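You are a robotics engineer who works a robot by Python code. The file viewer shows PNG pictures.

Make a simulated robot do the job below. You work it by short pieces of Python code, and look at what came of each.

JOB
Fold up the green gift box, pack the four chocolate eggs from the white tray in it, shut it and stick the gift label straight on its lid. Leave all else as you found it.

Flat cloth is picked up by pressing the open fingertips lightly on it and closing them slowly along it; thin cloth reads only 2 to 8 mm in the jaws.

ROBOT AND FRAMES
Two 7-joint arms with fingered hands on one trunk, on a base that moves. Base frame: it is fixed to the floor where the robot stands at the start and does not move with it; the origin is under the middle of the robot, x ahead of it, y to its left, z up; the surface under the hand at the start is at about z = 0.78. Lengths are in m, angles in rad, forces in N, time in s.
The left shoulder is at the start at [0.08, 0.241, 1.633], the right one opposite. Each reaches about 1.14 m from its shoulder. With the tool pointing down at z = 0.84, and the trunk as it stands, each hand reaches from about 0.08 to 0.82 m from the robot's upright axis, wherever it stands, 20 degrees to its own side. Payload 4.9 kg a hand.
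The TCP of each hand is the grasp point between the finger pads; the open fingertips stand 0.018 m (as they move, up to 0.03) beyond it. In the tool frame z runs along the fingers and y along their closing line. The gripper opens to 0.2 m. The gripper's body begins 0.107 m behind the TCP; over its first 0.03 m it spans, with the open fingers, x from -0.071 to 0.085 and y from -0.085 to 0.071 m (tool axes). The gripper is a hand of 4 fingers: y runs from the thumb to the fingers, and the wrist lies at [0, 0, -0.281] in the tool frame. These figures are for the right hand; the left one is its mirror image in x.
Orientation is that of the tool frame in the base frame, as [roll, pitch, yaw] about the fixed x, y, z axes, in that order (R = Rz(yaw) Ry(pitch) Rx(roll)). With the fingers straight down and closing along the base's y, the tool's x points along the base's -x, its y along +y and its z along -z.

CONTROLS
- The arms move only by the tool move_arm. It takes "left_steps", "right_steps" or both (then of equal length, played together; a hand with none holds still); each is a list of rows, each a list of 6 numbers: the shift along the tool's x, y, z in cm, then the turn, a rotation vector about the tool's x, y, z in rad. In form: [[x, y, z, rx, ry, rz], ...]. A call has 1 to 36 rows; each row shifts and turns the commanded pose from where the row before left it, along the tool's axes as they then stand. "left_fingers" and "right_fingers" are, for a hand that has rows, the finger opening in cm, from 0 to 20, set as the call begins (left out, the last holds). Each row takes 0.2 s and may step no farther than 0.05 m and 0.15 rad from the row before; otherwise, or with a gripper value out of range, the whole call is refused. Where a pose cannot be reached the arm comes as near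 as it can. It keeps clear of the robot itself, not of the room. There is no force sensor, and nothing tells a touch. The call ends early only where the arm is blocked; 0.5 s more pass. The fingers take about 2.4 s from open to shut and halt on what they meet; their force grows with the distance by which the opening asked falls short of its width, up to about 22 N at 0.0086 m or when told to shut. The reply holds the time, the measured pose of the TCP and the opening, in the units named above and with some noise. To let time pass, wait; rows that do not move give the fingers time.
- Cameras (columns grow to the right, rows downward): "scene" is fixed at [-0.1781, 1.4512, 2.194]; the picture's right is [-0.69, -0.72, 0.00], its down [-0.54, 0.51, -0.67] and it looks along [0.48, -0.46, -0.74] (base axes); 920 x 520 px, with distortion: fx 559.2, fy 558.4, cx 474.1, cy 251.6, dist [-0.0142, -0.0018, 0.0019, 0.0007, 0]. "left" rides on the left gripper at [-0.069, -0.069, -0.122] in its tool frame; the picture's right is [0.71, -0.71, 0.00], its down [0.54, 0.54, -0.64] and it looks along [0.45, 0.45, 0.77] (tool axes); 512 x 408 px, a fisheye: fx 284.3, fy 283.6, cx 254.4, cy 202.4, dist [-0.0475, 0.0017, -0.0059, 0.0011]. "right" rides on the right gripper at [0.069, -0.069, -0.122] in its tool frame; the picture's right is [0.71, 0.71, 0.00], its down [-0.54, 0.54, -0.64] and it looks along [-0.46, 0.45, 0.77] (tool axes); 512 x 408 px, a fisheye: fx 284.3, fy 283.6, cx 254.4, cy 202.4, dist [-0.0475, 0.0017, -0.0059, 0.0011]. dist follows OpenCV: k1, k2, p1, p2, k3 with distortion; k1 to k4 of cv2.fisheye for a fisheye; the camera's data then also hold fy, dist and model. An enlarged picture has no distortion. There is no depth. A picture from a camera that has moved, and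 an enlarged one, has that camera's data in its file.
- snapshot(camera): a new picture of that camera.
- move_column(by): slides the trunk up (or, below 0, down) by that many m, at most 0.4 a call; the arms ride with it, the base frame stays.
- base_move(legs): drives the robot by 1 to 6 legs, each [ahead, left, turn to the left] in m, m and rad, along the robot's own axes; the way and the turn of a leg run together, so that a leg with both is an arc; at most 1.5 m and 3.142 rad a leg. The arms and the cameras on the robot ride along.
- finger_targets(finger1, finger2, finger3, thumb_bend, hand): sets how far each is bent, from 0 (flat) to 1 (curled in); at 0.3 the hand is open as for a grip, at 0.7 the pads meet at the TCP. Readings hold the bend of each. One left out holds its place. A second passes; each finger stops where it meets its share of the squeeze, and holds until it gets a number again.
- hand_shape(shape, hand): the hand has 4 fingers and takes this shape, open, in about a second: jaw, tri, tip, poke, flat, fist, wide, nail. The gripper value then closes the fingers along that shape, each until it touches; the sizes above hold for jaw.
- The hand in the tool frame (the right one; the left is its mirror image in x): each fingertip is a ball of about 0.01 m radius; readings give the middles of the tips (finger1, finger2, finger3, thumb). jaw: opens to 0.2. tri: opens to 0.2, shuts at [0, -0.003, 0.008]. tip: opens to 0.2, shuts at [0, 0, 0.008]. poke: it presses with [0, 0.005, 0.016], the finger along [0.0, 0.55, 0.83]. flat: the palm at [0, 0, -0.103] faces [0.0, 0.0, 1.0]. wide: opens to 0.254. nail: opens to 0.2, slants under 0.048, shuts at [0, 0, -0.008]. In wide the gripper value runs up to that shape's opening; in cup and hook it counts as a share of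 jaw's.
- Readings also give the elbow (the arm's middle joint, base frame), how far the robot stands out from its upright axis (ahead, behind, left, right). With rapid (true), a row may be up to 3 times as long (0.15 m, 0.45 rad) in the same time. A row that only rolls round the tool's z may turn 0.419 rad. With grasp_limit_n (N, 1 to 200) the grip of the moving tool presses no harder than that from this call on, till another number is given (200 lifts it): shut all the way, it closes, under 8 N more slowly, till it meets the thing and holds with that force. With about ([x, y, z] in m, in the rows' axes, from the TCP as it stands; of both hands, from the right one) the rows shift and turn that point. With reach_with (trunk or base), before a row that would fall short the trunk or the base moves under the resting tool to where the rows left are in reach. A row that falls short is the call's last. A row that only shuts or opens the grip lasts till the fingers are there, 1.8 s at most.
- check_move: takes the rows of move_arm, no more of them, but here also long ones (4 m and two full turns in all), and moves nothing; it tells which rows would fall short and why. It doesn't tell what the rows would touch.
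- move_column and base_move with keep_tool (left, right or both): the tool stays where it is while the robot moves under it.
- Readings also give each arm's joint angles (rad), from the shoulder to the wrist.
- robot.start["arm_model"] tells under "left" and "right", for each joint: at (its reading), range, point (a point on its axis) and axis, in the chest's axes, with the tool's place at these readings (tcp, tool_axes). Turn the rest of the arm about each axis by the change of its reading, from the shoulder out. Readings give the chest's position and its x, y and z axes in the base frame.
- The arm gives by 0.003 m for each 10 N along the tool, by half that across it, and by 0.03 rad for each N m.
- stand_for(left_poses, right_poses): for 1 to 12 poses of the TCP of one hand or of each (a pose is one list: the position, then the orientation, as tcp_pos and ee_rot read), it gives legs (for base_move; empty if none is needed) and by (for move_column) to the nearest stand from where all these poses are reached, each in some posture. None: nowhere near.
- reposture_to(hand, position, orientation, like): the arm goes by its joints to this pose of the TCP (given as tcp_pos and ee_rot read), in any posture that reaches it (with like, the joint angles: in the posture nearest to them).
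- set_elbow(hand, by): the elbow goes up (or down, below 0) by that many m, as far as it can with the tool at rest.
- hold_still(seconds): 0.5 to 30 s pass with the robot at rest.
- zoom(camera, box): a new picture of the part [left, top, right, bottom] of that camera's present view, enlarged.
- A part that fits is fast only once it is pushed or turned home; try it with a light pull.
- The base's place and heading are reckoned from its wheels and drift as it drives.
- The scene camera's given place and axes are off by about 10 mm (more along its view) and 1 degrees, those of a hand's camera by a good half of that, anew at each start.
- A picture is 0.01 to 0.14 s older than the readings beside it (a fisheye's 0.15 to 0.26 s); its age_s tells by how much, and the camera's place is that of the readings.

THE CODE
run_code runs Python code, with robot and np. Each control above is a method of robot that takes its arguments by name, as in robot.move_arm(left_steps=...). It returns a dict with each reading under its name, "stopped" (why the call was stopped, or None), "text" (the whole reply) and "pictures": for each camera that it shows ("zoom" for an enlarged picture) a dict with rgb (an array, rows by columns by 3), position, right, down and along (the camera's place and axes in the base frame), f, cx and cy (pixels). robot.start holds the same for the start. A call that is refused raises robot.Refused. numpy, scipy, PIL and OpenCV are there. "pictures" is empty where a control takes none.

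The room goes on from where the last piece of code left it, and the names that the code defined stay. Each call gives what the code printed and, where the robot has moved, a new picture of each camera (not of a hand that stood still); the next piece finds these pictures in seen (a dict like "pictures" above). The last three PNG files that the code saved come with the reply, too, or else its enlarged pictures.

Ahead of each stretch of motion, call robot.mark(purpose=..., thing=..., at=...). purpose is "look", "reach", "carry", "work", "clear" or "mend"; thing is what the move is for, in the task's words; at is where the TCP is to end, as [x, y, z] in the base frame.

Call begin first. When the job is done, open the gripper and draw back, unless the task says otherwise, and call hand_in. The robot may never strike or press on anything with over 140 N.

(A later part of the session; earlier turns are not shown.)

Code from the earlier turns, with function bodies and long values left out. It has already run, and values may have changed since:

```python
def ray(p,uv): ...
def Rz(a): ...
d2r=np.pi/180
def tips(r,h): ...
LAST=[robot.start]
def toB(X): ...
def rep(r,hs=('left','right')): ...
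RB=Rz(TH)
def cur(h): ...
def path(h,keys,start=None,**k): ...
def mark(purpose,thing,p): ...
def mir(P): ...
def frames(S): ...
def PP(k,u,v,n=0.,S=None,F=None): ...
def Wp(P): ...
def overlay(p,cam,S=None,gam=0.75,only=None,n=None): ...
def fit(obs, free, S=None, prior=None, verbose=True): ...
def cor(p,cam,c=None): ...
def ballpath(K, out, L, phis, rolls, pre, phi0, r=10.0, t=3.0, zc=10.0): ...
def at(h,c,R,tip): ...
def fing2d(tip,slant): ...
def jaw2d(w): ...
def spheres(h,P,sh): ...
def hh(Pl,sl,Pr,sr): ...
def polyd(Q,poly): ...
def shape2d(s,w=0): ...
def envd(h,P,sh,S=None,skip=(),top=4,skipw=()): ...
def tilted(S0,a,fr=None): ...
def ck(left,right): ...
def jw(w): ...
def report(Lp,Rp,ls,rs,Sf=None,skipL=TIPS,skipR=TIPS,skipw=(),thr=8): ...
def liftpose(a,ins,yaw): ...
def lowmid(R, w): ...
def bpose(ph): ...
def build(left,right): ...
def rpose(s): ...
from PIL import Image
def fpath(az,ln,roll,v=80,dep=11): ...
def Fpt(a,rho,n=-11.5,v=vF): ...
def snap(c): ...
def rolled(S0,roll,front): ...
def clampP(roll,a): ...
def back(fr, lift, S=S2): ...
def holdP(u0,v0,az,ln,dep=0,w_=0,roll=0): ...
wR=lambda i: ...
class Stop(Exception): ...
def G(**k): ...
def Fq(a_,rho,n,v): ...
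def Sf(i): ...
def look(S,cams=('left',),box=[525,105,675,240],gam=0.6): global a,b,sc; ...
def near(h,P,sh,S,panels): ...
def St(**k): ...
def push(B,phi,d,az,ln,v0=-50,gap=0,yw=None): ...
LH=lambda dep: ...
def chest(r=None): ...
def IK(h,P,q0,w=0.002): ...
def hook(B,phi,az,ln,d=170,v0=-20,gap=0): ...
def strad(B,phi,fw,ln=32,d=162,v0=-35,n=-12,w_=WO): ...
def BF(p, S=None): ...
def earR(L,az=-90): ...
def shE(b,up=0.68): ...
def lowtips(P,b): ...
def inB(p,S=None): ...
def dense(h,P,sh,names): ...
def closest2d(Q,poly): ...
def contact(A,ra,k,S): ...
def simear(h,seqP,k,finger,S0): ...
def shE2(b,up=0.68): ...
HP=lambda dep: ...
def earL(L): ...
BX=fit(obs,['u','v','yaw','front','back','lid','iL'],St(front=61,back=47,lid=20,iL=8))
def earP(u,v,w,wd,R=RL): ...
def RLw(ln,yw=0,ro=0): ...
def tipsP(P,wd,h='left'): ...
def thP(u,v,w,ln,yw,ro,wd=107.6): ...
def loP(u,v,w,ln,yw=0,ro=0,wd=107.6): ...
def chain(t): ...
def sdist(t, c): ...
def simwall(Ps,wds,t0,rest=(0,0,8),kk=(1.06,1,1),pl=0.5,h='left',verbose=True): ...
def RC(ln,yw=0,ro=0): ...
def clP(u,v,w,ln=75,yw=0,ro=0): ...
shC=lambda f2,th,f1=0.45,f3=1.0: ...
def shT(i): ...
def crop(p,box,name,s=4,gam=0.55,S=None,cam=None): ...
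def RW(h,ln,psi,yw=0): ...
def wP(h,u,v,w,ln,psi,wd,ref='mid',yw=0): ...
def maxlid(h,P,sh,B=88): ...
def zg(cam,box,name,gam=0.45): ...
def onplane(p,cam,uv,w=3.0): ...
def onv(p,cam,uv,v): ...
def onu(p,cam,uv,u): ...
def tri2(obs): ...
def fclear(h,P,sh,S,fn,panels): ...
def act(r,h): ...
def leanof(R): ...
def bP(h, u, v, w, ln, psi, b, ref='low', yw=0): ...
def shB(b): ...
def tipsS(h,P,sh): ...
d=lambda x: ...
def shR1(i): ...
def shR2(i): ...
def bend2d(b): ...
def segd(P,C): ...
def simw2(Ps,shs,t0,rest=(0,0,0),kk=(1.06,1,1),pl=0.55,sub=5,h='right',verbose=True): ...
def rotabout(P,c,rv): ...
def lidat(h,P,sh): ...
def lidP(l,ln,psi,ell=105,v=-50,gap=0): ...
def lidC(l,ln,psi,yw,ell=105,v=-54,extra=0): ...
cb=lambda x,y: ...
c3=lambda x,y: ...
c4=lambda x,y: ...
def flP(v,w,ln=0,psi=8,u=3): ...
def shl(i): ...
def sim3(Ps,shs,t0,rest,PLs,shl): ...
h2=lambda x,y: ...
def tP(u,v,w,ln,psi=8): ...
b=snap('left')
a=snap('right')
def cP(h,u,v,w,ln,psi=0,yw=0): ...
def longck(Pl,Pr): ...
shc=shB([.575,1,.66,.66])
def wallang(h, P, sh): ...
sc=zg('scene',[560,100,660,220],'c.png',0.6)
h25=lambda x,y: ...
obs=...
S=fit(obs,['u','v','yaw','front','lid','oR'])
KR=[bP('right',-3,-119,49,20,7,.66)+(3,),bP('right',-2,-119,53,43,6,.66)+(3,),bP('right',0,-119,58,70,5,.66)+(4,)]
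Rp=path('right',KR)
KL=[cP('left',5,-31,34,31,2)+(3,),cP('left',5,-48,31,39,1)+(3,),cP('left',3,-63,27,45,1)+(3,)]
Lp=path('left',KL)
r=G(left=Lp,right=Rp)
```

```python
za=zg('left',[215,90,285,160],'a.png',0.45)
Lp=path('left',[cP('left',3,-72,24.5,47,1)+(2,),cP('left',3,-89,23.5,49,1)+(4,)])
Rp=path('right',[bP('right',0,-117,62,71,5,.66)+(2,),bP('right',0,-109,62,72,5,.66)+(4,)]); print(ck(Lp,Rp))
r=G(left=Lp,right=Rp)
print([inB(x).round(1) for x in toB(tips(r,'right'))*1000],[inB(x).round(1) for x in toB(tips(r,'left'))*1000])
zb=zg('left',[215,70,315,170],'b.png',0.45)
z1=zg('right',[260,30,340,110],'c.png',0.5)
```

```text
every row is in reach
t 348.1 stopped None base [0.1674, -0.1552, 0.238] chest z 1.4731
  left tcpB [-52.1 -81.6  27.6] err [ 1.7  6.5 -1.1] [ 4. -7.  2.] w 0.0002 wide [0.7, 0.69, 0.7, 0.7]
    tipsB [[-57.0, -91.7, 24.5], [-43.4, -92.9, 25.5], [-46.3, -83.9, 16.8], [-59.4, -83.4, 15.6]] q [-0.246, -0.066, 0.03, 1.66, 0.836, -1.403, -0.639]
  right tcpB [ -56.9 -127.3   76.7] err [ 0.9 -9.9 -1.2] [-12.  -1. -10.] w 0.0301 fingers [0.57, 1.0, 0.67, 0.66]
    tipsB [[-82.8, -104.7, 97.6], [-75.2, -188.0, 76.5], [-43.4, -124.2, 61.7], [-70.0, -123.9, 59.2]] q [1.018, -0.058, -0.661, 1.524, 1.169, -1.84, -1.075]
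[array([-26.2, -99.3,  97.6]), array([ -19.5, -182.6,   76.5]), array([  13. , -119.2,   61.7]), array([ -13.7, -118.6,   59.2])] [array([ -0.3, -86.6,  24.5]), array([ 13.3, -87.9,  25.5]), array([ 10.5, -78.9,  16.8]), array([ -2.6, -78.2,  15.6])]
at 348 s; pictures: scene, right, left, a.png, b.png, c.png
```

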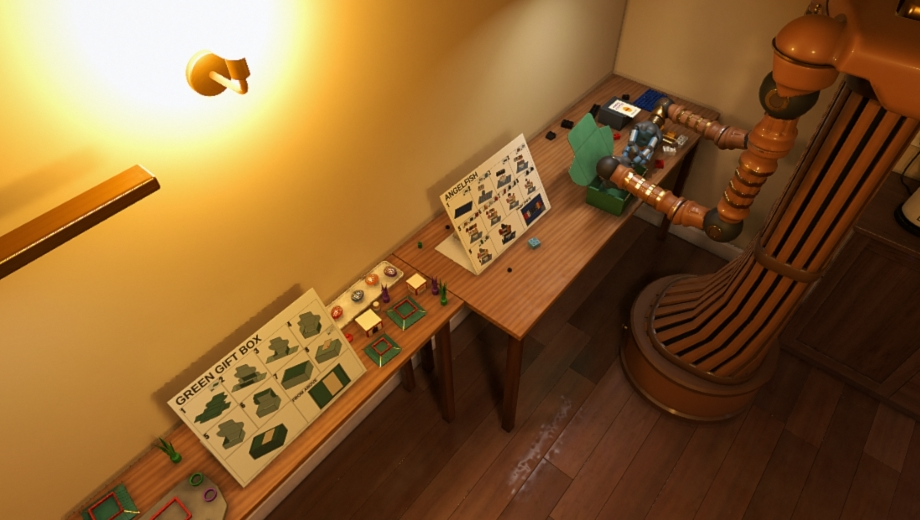

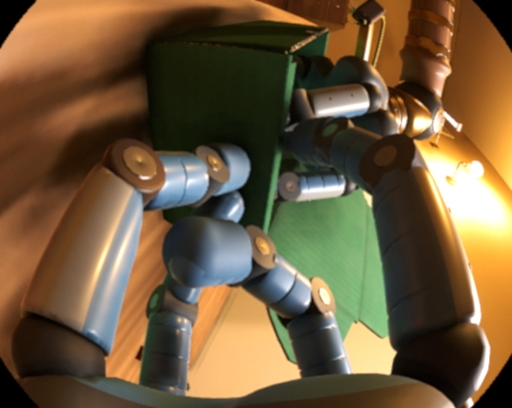

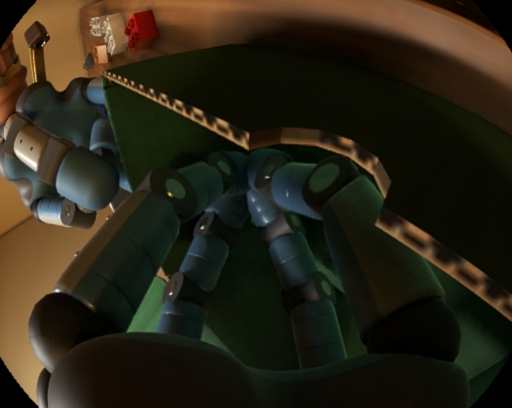

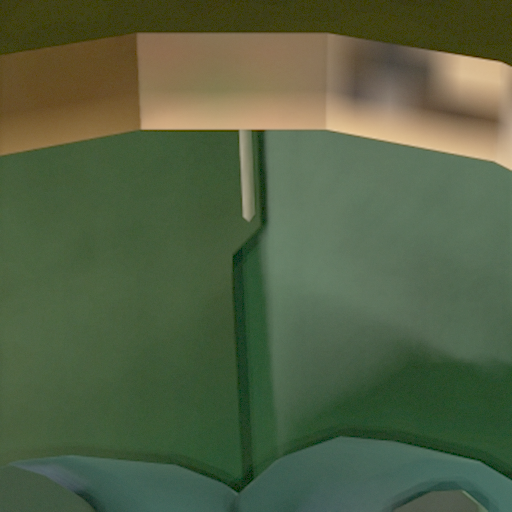

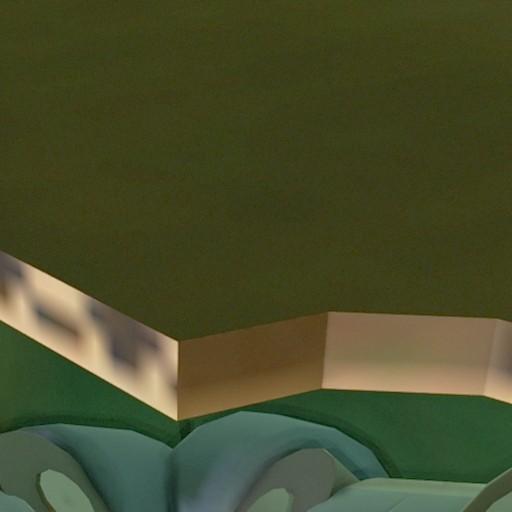

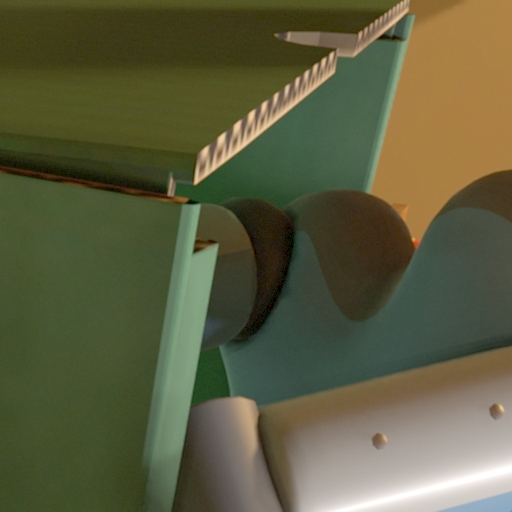

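```python
b=snap('left'); a=snap('right')
Image.fromarray((255*(b['rgb']/255.)**0.45).astype(np.uint8)).crop((60,20,400,340)).resize((1190,1120),Image.LANCZOS).save('b.png')
zb=zg('left',[195,180,285,270],'c.png',0.4)
Image.fromarray(overlay(a,'right',St(sR=65,iR=112),gam=0.5)).resize((1280,1020),Image.LANCZOS).save('a.png')
```

```text
at 348 s; pictures: b.png, c.png, a.png
```

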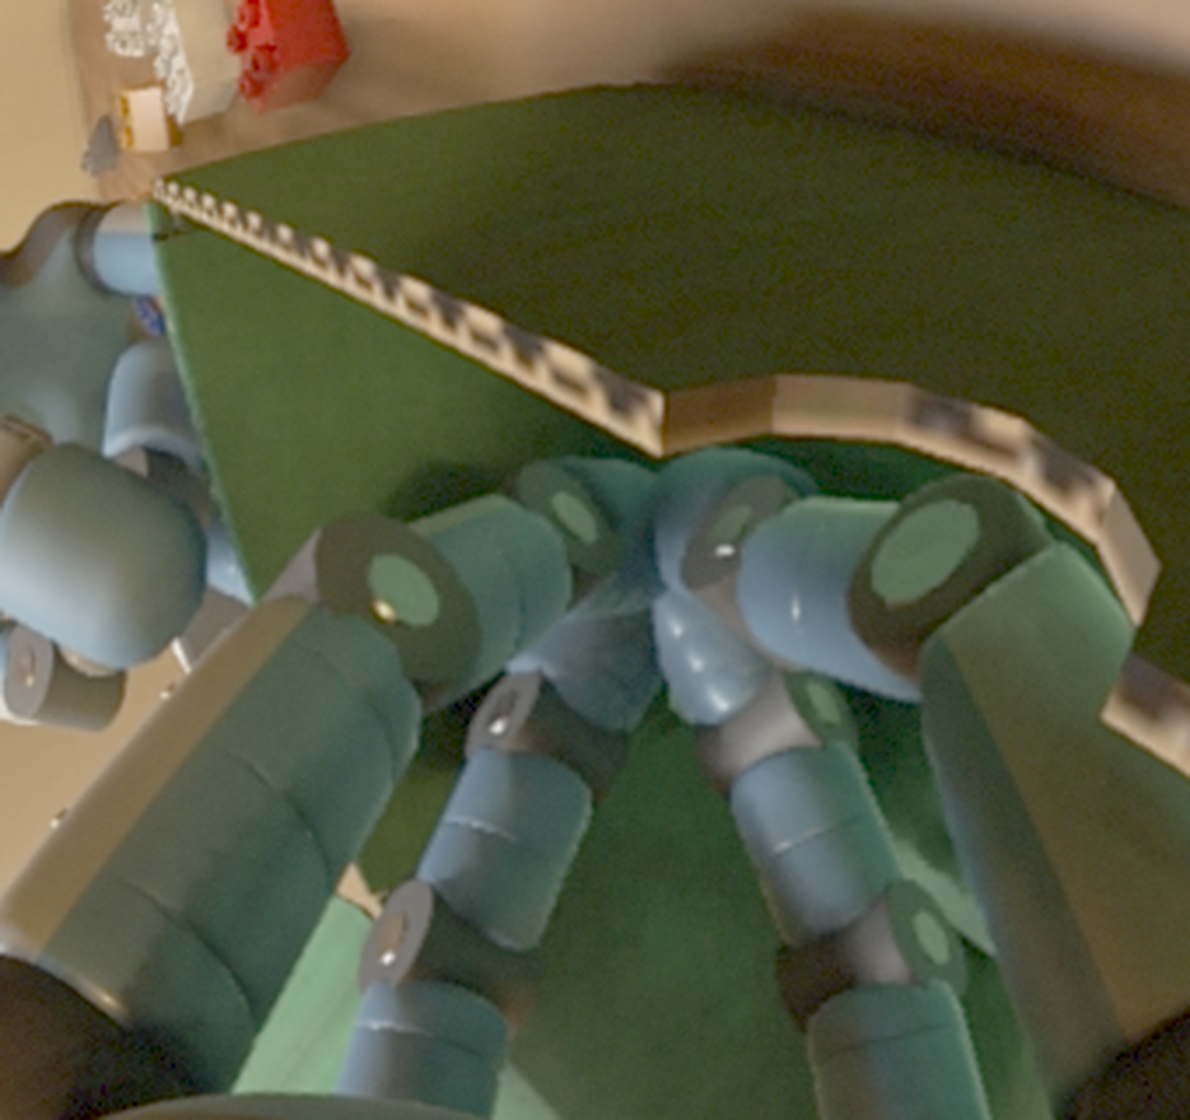

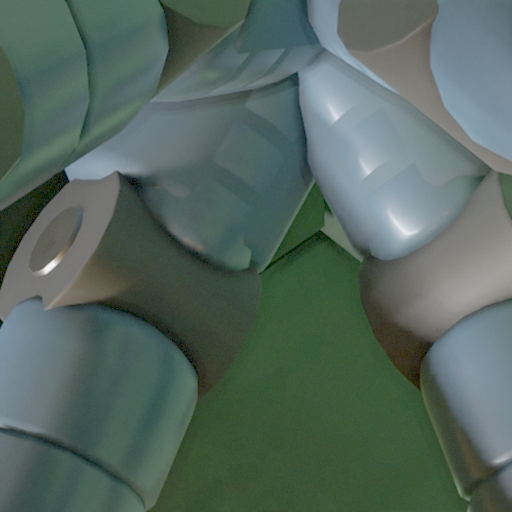

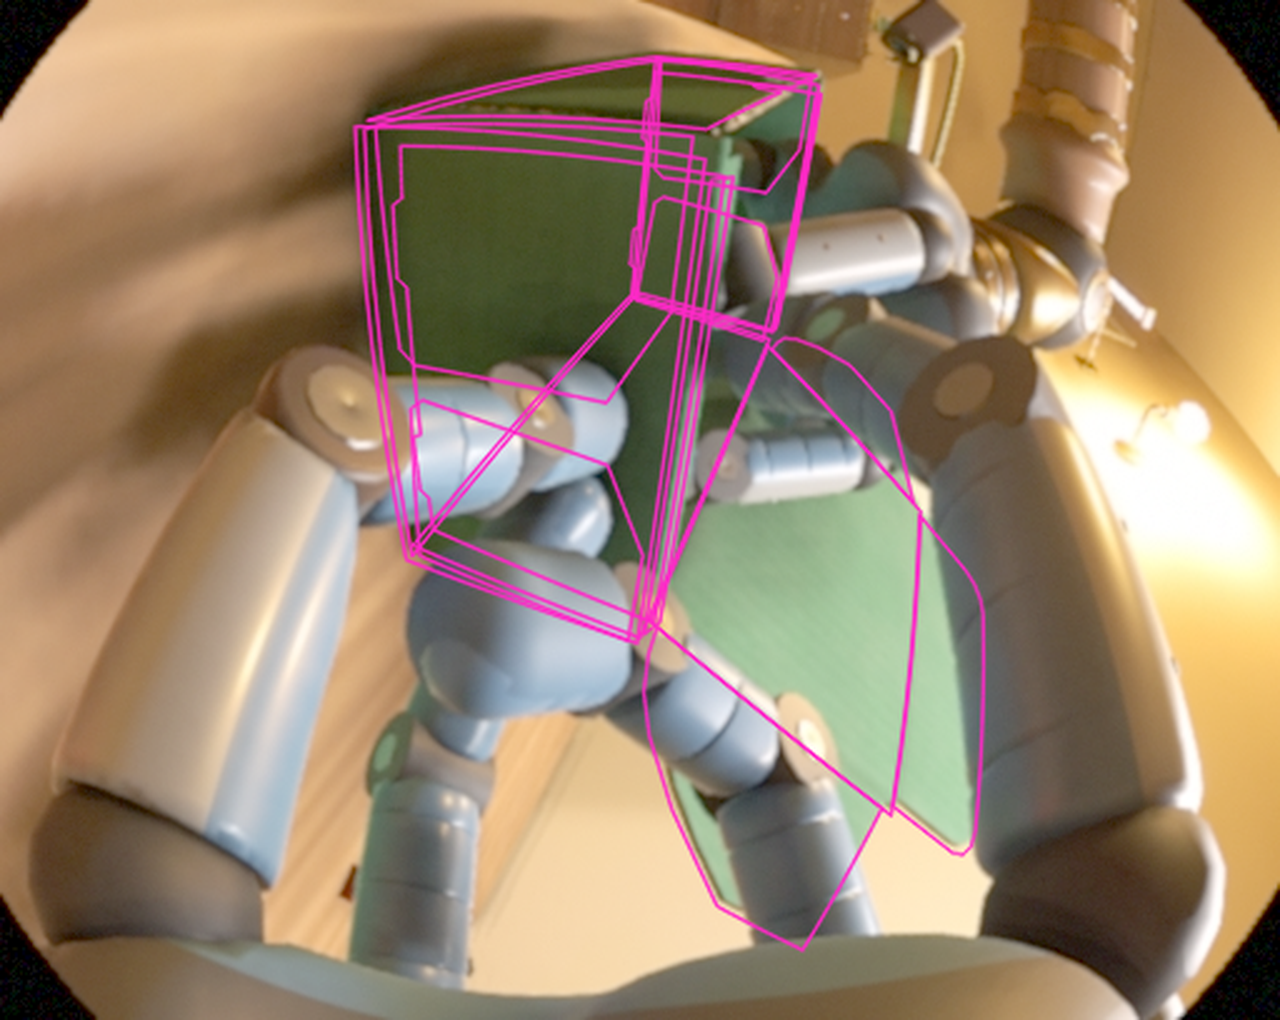

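```python
cb=lambda x,y:(60+x/3.5-.36,20+y/3.5-.36)
sc=zg('scene',[560,100,660,220],'c.png',0.6)
zr=zg('right',[135,25,335,245],'a.png',0.45)
Image.fromarray((255*(zb['rgb']/255.)**0.35).astype(np.uint8)).crop((250,150,400,300)).resize((900,900),Image.LANCZOS).save('b.png')
```

```text
at 348 s; pictures: c.png, a.png, b.png
```

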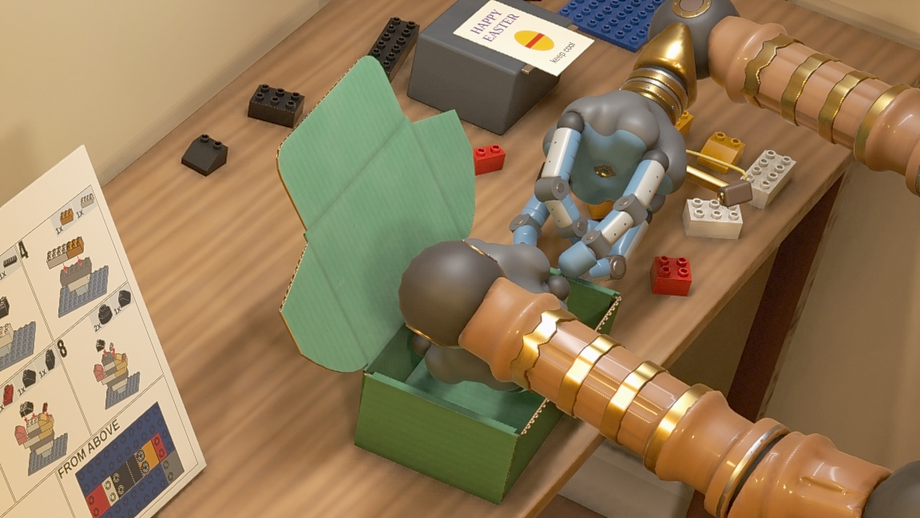

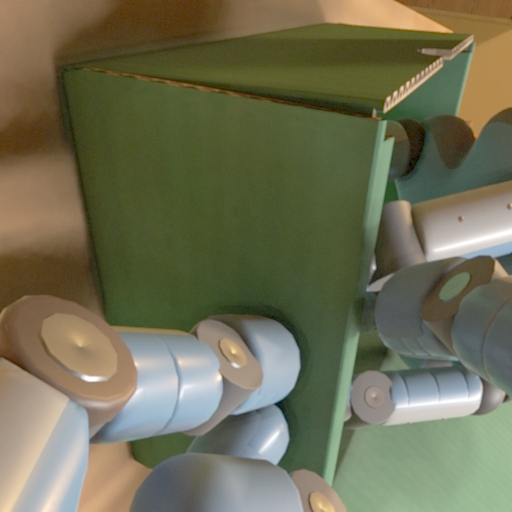

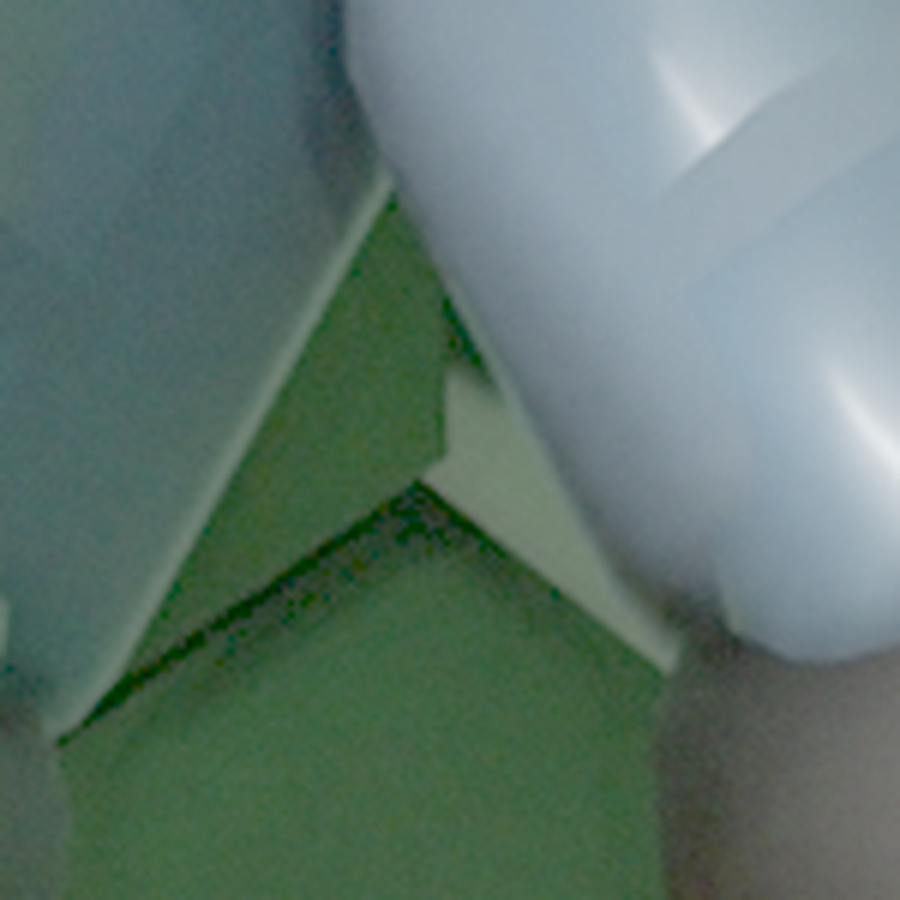

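```python
obs=[('scene',sc,(355,444),'oL',(67.5,108,-1.5)),('scene',sc,(499,504),'oL',(-67.5,108,-1.5)),('scene',sc,(363,373),'oL',(67.5,186.5,-1.5)),('scene',sc,(517,436),'oL',(-67.5,186.5,-1.5)),('scene',sc,(621,296),'oR',(-67.5,-186.5,0)),
('left',b,cb(662,425),'front',(-143.5,-11,0)),('left',b,cb(1120,690),'front',(-143.5,11,0)),('left',b,cb(163,186),'front',(-143.5,-105,0)),('left',b,cb(625,83),'base',(-68,-108,-1.5)),
('right',zr,(63,69),'oR',(-67.5,-108,-1.5)),('right',zr,(381,121),'oR',(-67.5,-186.5,-1.5)),('right',zr,(386,106),'front',(-143.5,-105,0)),('right',zr,(441,60),'front',(-143.5,-11,0)),('right',zr,(472,40),'front',(-143.5,105,0)),('right',zr,(325,23),'base',(-68,109,-1.5))]
S=fit(obs,['u','v','yaw','front','oR','roll','w'],St(sR=65,iR=112))
F_=frames(S)
def inBox(p,cam,uv,k,val,S):
    F_=frames(S); R,t=F_['base']; pc=cor(p,cam); o=(toB(pc['position'])*1000-t)@R; d_=(RB.T@ray(pc,uv)[0])@R
    return (o+d_*(val-o[k])/d_[k]+[0,0,1.5]).round(1)
print('corner',inBox(zb,'left',(250+447/6,150+455/6),0,60.5,S),'floor/B line',inBox(zb,'left',(250+670/6,150+672/6),2,1.5,S),inBox(zb,'left',(250+420/6,150+478/6),2,1.5,S))
R,t=F_['base']; r=LAST[0]
print([((x-t)@R+[0,0,1.5]).round(1) for x in toB(tips(r,'left'))*1000],[((x-t)@R+[0,0,1.5]).round(1) for x in toB(tips(r,'right'))*1000])
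```

```text
{'u': -61.8, 'v': -6.3, 'yaw': 0.4, 'front': 87.5, 'oR': 93.6, 'roll': -0.8, 'w': 1.9} res [2.3 0.7 2.9 1.1 2.8 1.3 0.6 1.4 2.1 1.1 1.7 1.  0.5 1.9 1.2]
corner [ 60.5 -99.6   3.4] floor/B line [ 62.5 -92.4   3. ] [  62.6 -101.     3. ]
[array([  4.2, -85.8,  21.4]), array([ 17.8, -87.1,  22.4]), array([ 15. , -77.9,  13.8]), array([  1.8, -77.3,  12.7])] [array([-21.7, -99.5,  94.3]), array([ -14.7, -182.6,   72.1]), array([  17.6, -118.8,   58.2]), array([  -9.1, -118.3,   55.6])]
at 348 s; pictures: none, as the robot has not moved
```

```python
zs=zg('left',[70,50,130,110],'a.png',0.45)
Lp=path('left',[cP('left',1,-96,20.5,49,1)+(3,)])
Rp=path('right',[bP('right',-2,-106,62,72,5,.66)+(3,)]); print(ck(Lp,Rp))
r=G(left=Lp,right=Rp)
print([inB(x).round(1) for x in toB(tips(r,'right'))*1000],[inB(x).round(1) for x in toB(tips(r,'left'))*1000])
zb=zg('left',[215,180,275,240],'b.png',0.35)
z1=zg('right',[260,30,340,110],'c.png',0.5)
```

```text
every row is in reach
t 349.2 stopped None base [0.1673, -0.1552, 0.238] chest z 1.474
  left tcpB [-52.8 -84.8  27.4] err [ 2.9 10.3  1.7] [ 4. -4.  6.] w 0.0002 wide [0.71, 0.7, 0.69, 0.7]
    tipsB [[-57.7, -94.9, 24.3], [-43.7, -94.1, 25.4], [-47.8, -87.6, 14.7], [-60.2, -86.6, 15.5]] q [-0.25, -0.065, 0.024, 1.658, 0.833, -1.395, -0.628]
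  right tcpB [ -59.  -130.1   77.3] err [  0.9 -15.7  -0.6] [-21.  -6.  -0.] w 0.0304 fingers [0.57, 1.0, 0.67, 0.66]
    tipsB [[-85.2, -107.5, 97.9], [-76.7, -190.9, 77.6], [-45.0, -128.4, 62.6], [-71.9, -126.3, 59.0]] q [1.016, -0.056, -0.66, 1.531, 1.161, -1.848, -1.079]
[array([ -28.6, -102.1,   97.9]), array([ -21. , -185.6,   77.6]), array([  11.3, -123.4,   62.6]), array([ -15.6, -121. ,   59. ])] [array([ -1. , -89.8,  24.3]), array([ 12.9, -89. ,  25.4]), array([  8.9, -82.5,  14.7]), array([ -3.4, -81.4,  15.5])]
at 349 s; pictures: scene, left, a.png, b.png, c.png
```

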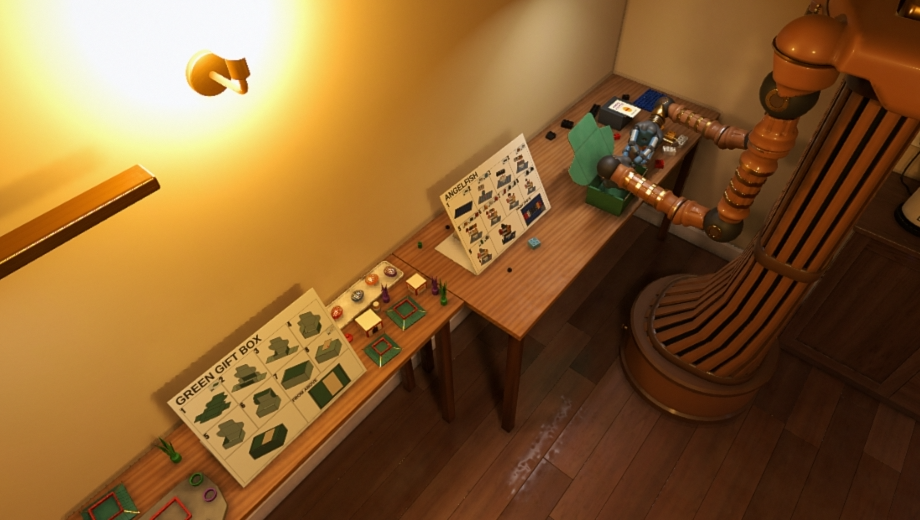

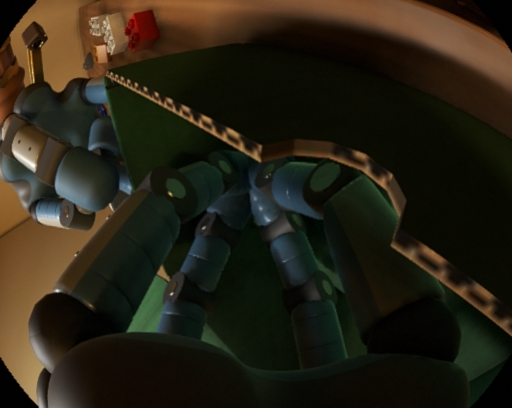

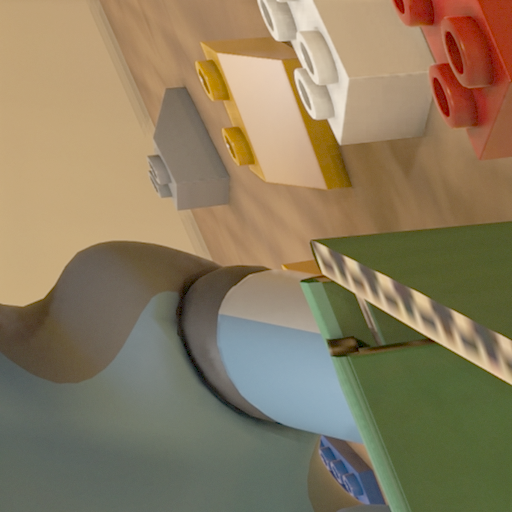

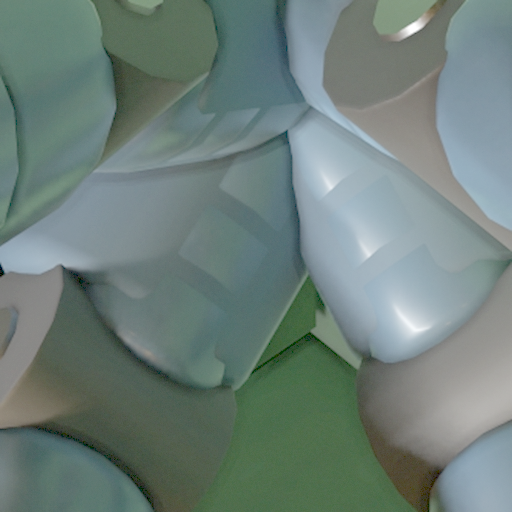

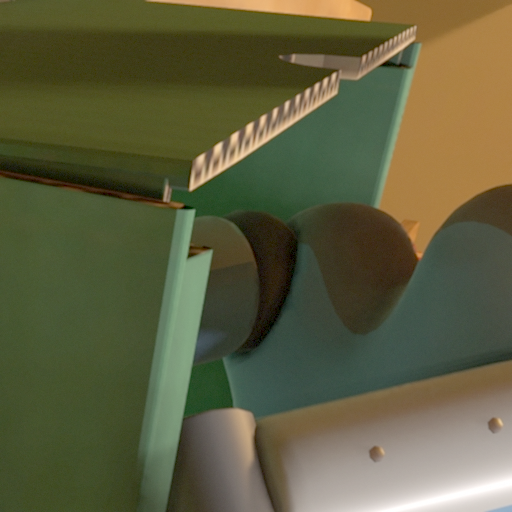

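```python
zs=zg('left',[75,50,135,110],'a.png',0.45)
z1=zg('right',[265,35,325,95],'c.png',0.5)
for nm,z in (('a.png',zs),('c.png',z1)):
    Image.open(nm).crop((140,140,400,400)).resize((1040,1040),Image.LANCZOS).save(nm)
```

```text
at 349 s; pictures: a.png, c.png
```

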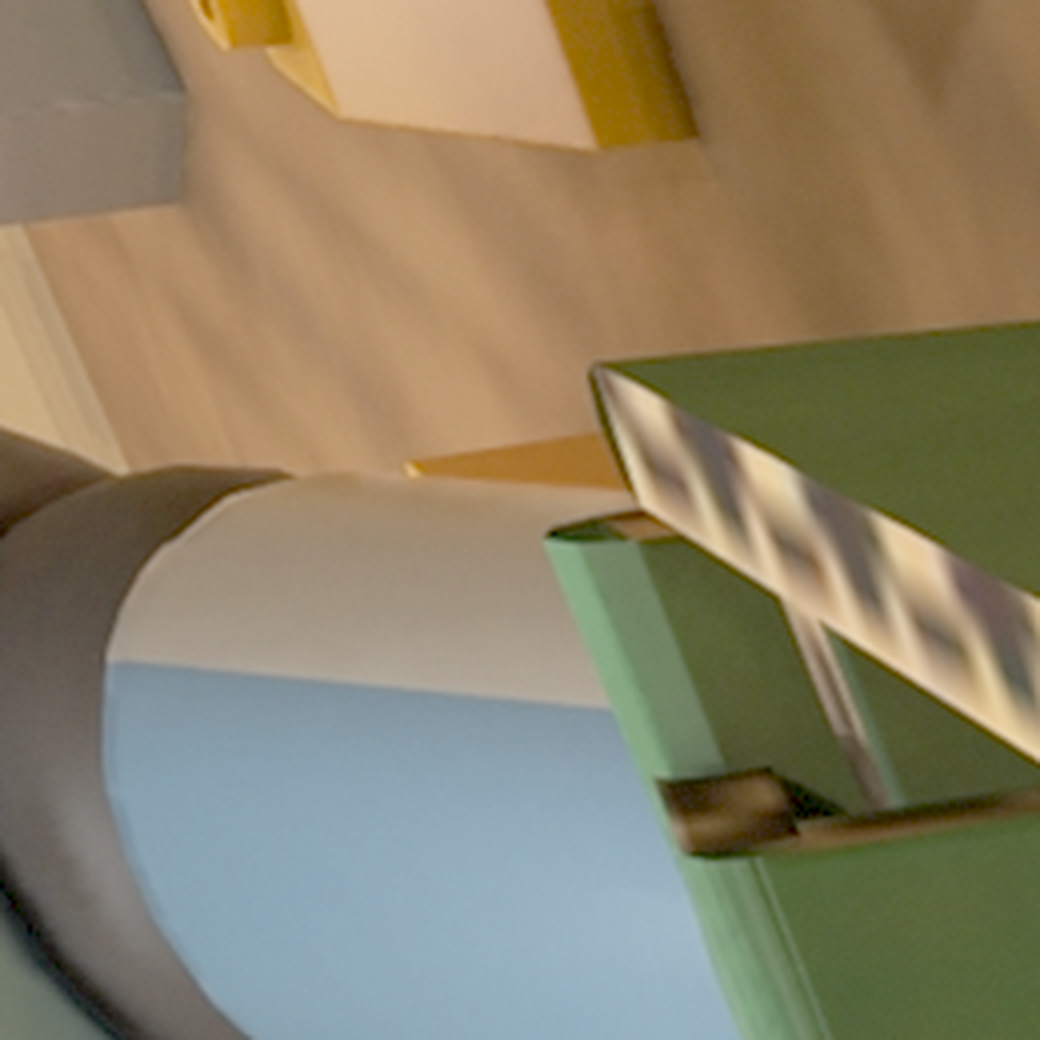

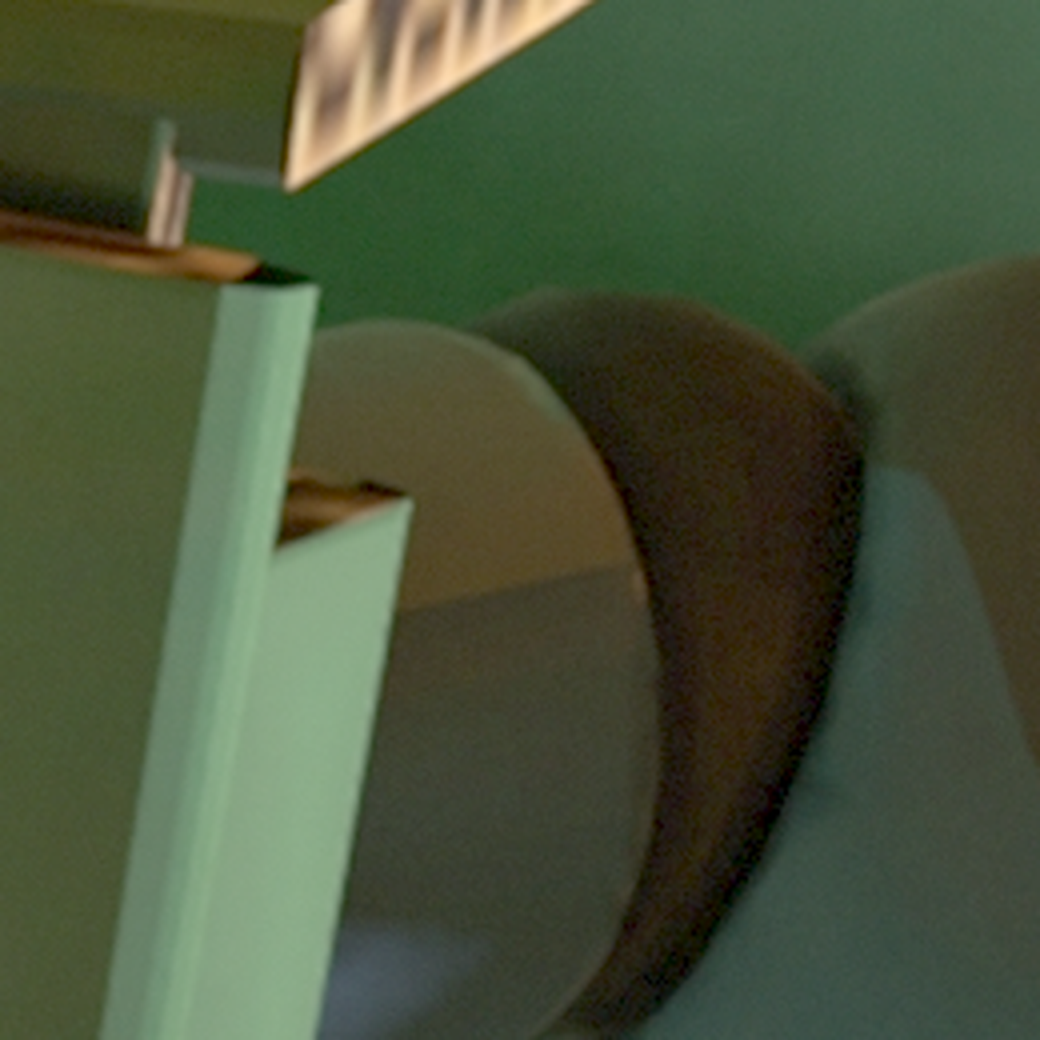

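```python
def ray2(p,cam,uv):
    pc=cor(p,cam); o=inB(toB(pc['position'])*1000); d_=(RB.T@ray(pc,uv)[0])@Rz(BX['yaw']*d2r); return o,d_
q=lambda x,y:(140+x/4-.375,140+y/4-.375)
def sl(p,cam,uv):
    o,d_=ray2(p,cam,uv); return o[1:].round(1),np.degrees(np.arctan2(d_[2],abs(d_[1]))).round(2),o,d_
Lo=sl(zs,'left',q(548,545)); Li=sl(zs,'left',q(745,1030)); Ro=sl(z1,'right',q(318,290)); Ri=sl(z1,'right',q(410,505)); Ro2=sl(z1,'right',q(185,1030))
for x in (Lo,Li,Ro,Ri,Ro2): print(x[:2])
def isect(A,B_):
    M=np.c_[A[3][1:],-B_[3][1:]]; s=np.linalg.solve(M,B_[2][1:]-A[2][1:]); return (A[2]+A[3]*s[0]).round(1),(B_[2]+B_[3]*s[1]).round(1)
print(isect(Lo,Ro),isect(Li,Ri))
```

```text
(array([ 14. , 105.6]), np.float64(-10.44))
(array([ 14. , 105.6]), np.float64(-10.46))
(array([-232.8,  108.3]), np.float64(-11.35))
(array([-232.8,  108.3]), np.float64(-10.4))
(array([-232.8,  108.3]), np.float64(-11.41))
(array([ -72.9, -107.9,   83.2]), array([ -73.5, -107.9,   83.2])) (array([ -65.5, -101.9,   84.3]), array([ -69.4, -101.9,   84.3]))
at 349 s; pictures: none, as the robot has not moved
```

```python
Lp=path('left',[cP('left',1,-88.5,22,49,1)+(2,)])
Rp=path('right',[bP('right',-2,-115.5,61,72,5,.66)+(2,),bP('right',-2,-116,43,72,5,.66)+(4,)]); print(ck(Lp,Rp))
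mark('work','right side wall: press its tabs into the slots',Rp[-1][0])
r=G(left=Lp,right=Rp)
print([inB(x).round(1) for x in toB(tips(r,'right'))*1000],[inB(x).round(1) for x in toB(tips(r,'left'))*1000],r['right_fingertips'][0])
zs=zg('left',[75,45,135,105],'a.png',0.45)
zb=zg('left',[215,180,275,240],'b.png',0.35)
z1=zg('right',[270,30,370,170],'c.png',0.5)
```

```text
every row is in reach
t 350.9 stopped None base [0.1674, -0.1553, 0.238] chest z 1.4742
  left tcpB [-53.6 -84.8  26.8] err [ 2.2  2.9 -0.4] [-1. -3.  3.] w 0.0002 wide [0.7, 0.69, 0.69, 0.7]
    tipsB [[-58.5, -94.9, 23.8], [-44.9, -95.2, 23.9], [-48.7, -87.6, 14.1], [-61.0, -86.5, 14.9]] q [-0.248, -0.065, 0.024, 1.655, 0.84, -1.396, -0.635]
  right tcpB [ -59.5 -130.4   62.3] err [ 0.3 -6.   3.4] [10.  2. -2.] w 0.0361 fingers [0.56, 1.0, 0.65, 0.66]
    tipsB [[-85.8, -107.1, 90.3], [-77.3, -191.2, 60.9], [-44.1, -127.7, 46.2], [-71.7, -127.3, 45.3]] q [1.009, -0.038, -0.656, 1.459, 1.189, -1.833, -1.117]
[array([ -29.3, -101.6,   90.3]), array([ -21.6, -185.8,   60.9]), array([  12.2, -122.7,   46.2]), array([ -15.4, -122. ,   45.3])] [array([ -1.9, -89.7,  23.8]), array([ 11.8, -90.2,  23.9]), array([  8.1, -82.5,  14.1]), array([ -4.3, -81.3,  14.9])] [0.0421, 0.0086, 0.0134]
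at 351 s; pictures: scene, right, a.png, b.png, c.png
```

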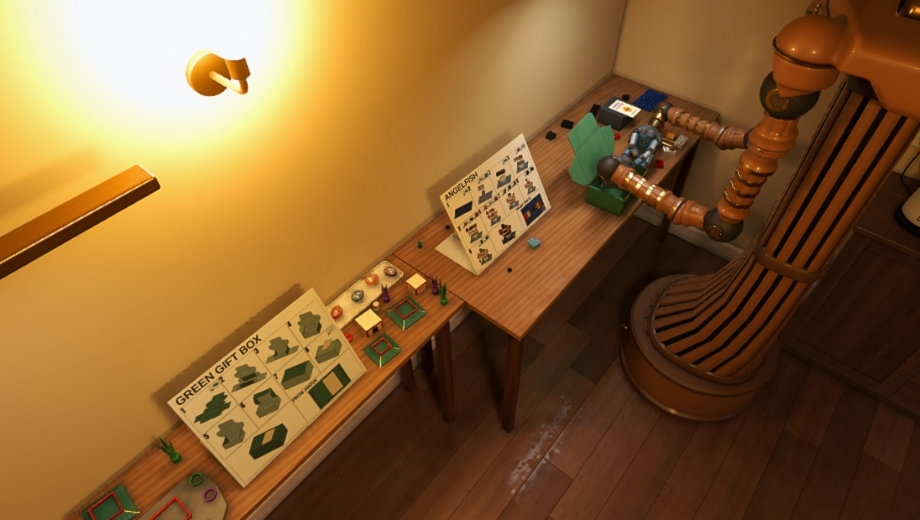

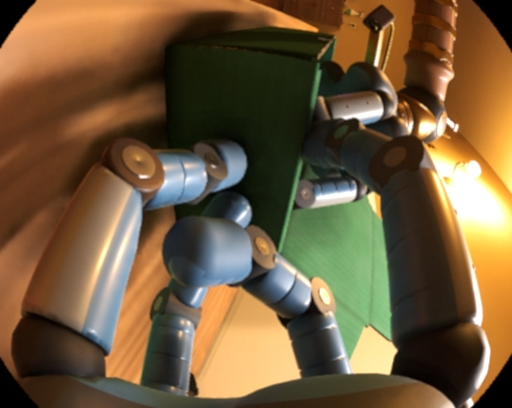

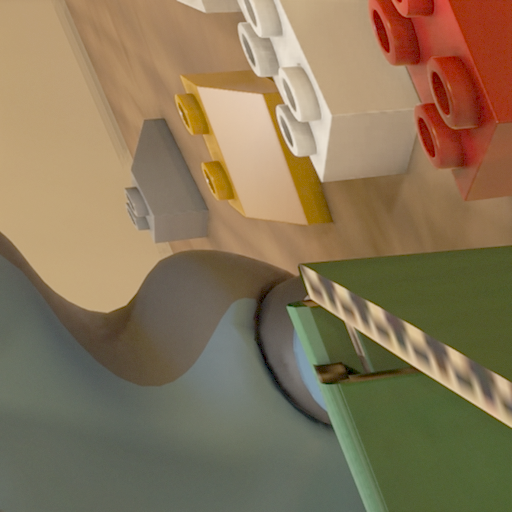

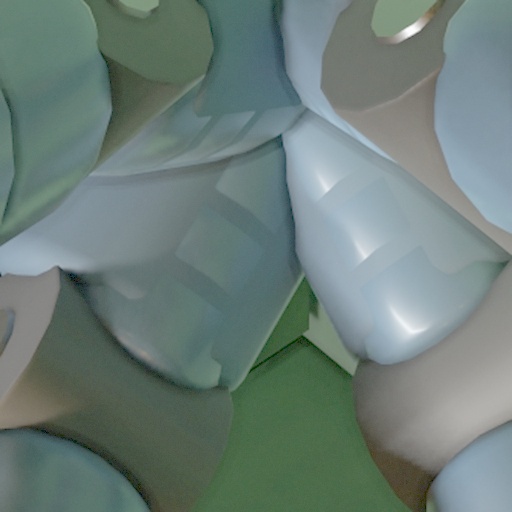

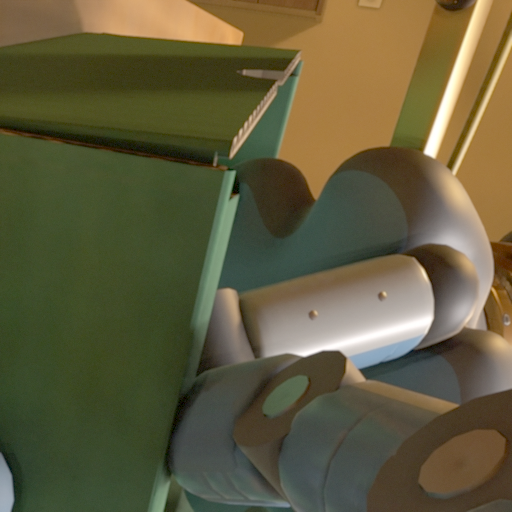

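```python
zs0=zs
Rp=path('right',[bP('right',-2,-117,31,72,5,.66)+(3,)]); print(ck(None,Rp),envd('right',Rp[-1],shc,BX,(),3,('oR','sR','iR','eFR','eBR')))
r=G(right=Rp); rep(r,('left',))
print([inB(x).round(1) for x in toB(tips(r,'right'))*1000],r['right_fingertips'][0])
zs=zg('left',[75,45,135,105],'a.png',0.45)
zb=zg('left',[215,180,275,240],'b.png',0.35)
z1=zg('right',[280,30,380,170],'c.png',0.5)
```

```text
every row is in reach [(3.9, 'thp', 'table'), (5.1, 'thp', 'BRICK'), (14.6, 'f1d', 'front')]
t 352.0 stopped None base [0.1674, -0.1552, 0.238] chest z 1.474
  right tcpB [ -59.5 -130.3   50.3] err [ 0.2 -4.9  3.4] [15.  9. -8.] w 0.0465 fingers [0.53, 1.0, 0.69, 0.66]
    tipsB [[-84.5, -101.8, 87.7], [-77.7, -191.0, 48.7], [-45.3, -126.5, 42.0], [-71.9, -127.1, 33.4]] q [1.005, -0.03, -0.654, 1.419, 1.192, -1.815, -1.138]
t 352.0 stopped None base [0.1674, -0.1552, 0.238] chest z 1.474
  left tcpB [-53.6 -84.8  26.7] err [ 2.2  2.9 -0.5] [ 1. -2.  2.] w 0.0002 wide [0.7, 0.69, 0.69, 0.7]
    tipsB [[-57.8, -95.8, 24.7], [-44.9, -95.2, 23.8], [-48.7, -87.6, 14.0], [-61.0, -86.5, 14.8]] q [-0.248, -0.065, 0.024, 1.655, 0.84, -1.398, -0.635]
[array([-28. , -96.4,  87.7]), array([ -22. , -185.6,   48.7]), array([  11. , -121.4,   42. ]), array([ -15.6, -121.7,   33.4])] [0.048, 0.0169, 0.0157]
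at 352 s; pictures: scene, right, a.png, b.png, c.png
```

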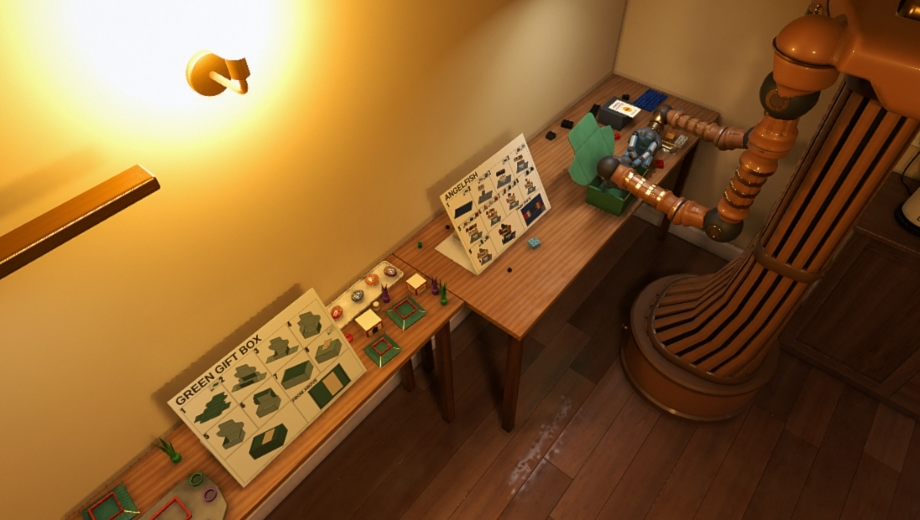

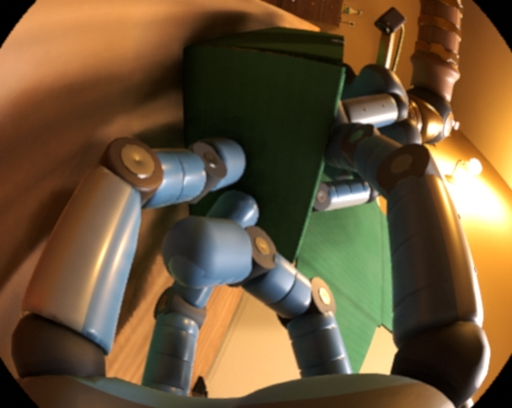

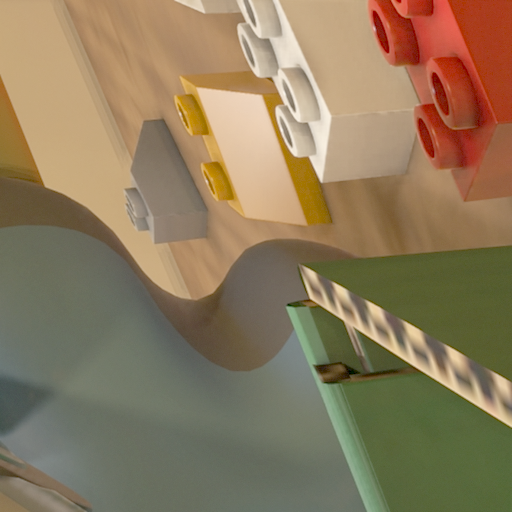

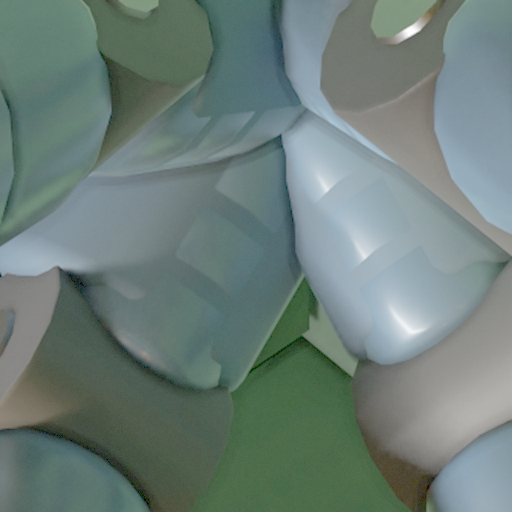

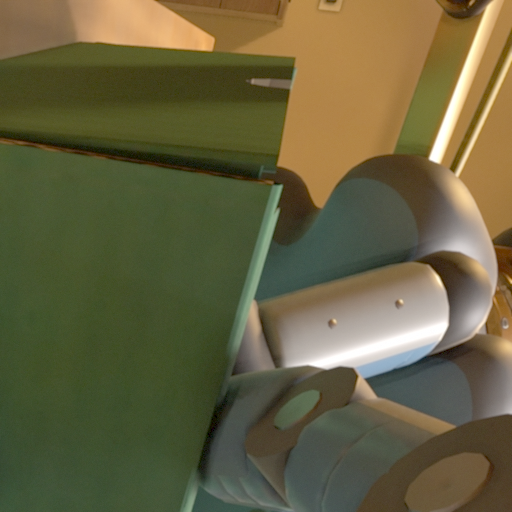

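```python
Lp=path('left',[cP('left',1,-87,18.5,49,1)+(2,)])
PRc=cur('right')
K=[(PRc[0]+d((0,-6,34)),PRc[1],1),cP('right',-2,-124,104,60,6)+(2,),cP('right',0,-97,112,18,8)+(5,),cP('right',0,-96,106,17,8)+(1,)]
Rp=path('right',K); r=LAST[0]; PL=act(r,'left')
def shr(i):
    t=0.2*(i+1); f=lambda b:min(.7,b+.17*t); return shB([f(.575),max(.7,1-.17*t),f(.66),f(.66)])
print([hh(PL,jw(0),P,shr(i))[0] for i,P in enumerate(Rp)]); report(None,Rp,jw(0),shr,skipR=(),thr=5); print(ck(Lp,Rp))
r=G(left=Lp,right=Rp,rf=0)
print([inB(x).round(1) for x in toB(tips(r,'right'))*1000],[inB(x).round(1) for x in toB(tips(r,'left'))*1000])
zs=zg('left',[75,45,135,105],'a.png',0.45)
zb=zg('left',[215,180,275,240],'b.png',0.35)
z1=zg('right',[200,40,330,170],'c.png',0.5)
```

```text
[18.8, 29.3, 38.8, 35.6, 31.3, 27.5, 24.2, 20.4, 15.6]
0 [('R', 0.6, 'f3dT', 'oR'), ('R', 4.0, 'f3dT', 'sR'), ('R', 4.7, 'thdT', 'eFR')]
1 [('R', 4.1, 'thdT', 'oR')]
rows 9
every row is in reach
t 354.3 stopped None base [0.1674, -0.1553, 0.238] chest z 1.4744
  left tcpB [-54.8 -85.9  26.5] err [1.  0.2 2.8] [-8. -1. -3.] w 0.0002 wide [0.7, 0.69, 0.69, 0.7]
    tipsB [[-59.1, -96.9, 24.7], [-45.8, -97.9, 25.5], [-49.3, -88.5, 15.1], [-61.0, -87.8, 16.1]] q [-0.248, -0.063, 0.024, 1.646, 0.848, -1.395, -0.644]
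  right tcpB [ -59.3 -104.5  112.5] err [-1.6 -1.  -1.1] [-4.  0. -4.] w 0.0 wide [0.71, 0.71, 0.69, 0.7]
    tipsB [[-69.0, -95.9, 110.6], [-55.2, -95.3, 108.8], [-48.9, -106.9, 102.6], [-62.1, -106.6, 102.7]] q [0.792, -0.185, -0.881, 2.107, 0.147, -1.827, -0.688]
[array([-12.3, -90.6, 110.6]), array([  1.4, -90.2, 108.8]), array([   7.6, -101.8,  102.6]), array([  -5.6, -101.4,  102.7])] [array([ -2.5, -91.8,  24.7]), array([ 10.8, -92.8,  25.5]), array([  7.4, -83.5,  15.1]), array([ -4.3, -82.6,  16.1])]
at 354 s; pictures: scene, right, a.png, b.png, c.png
```

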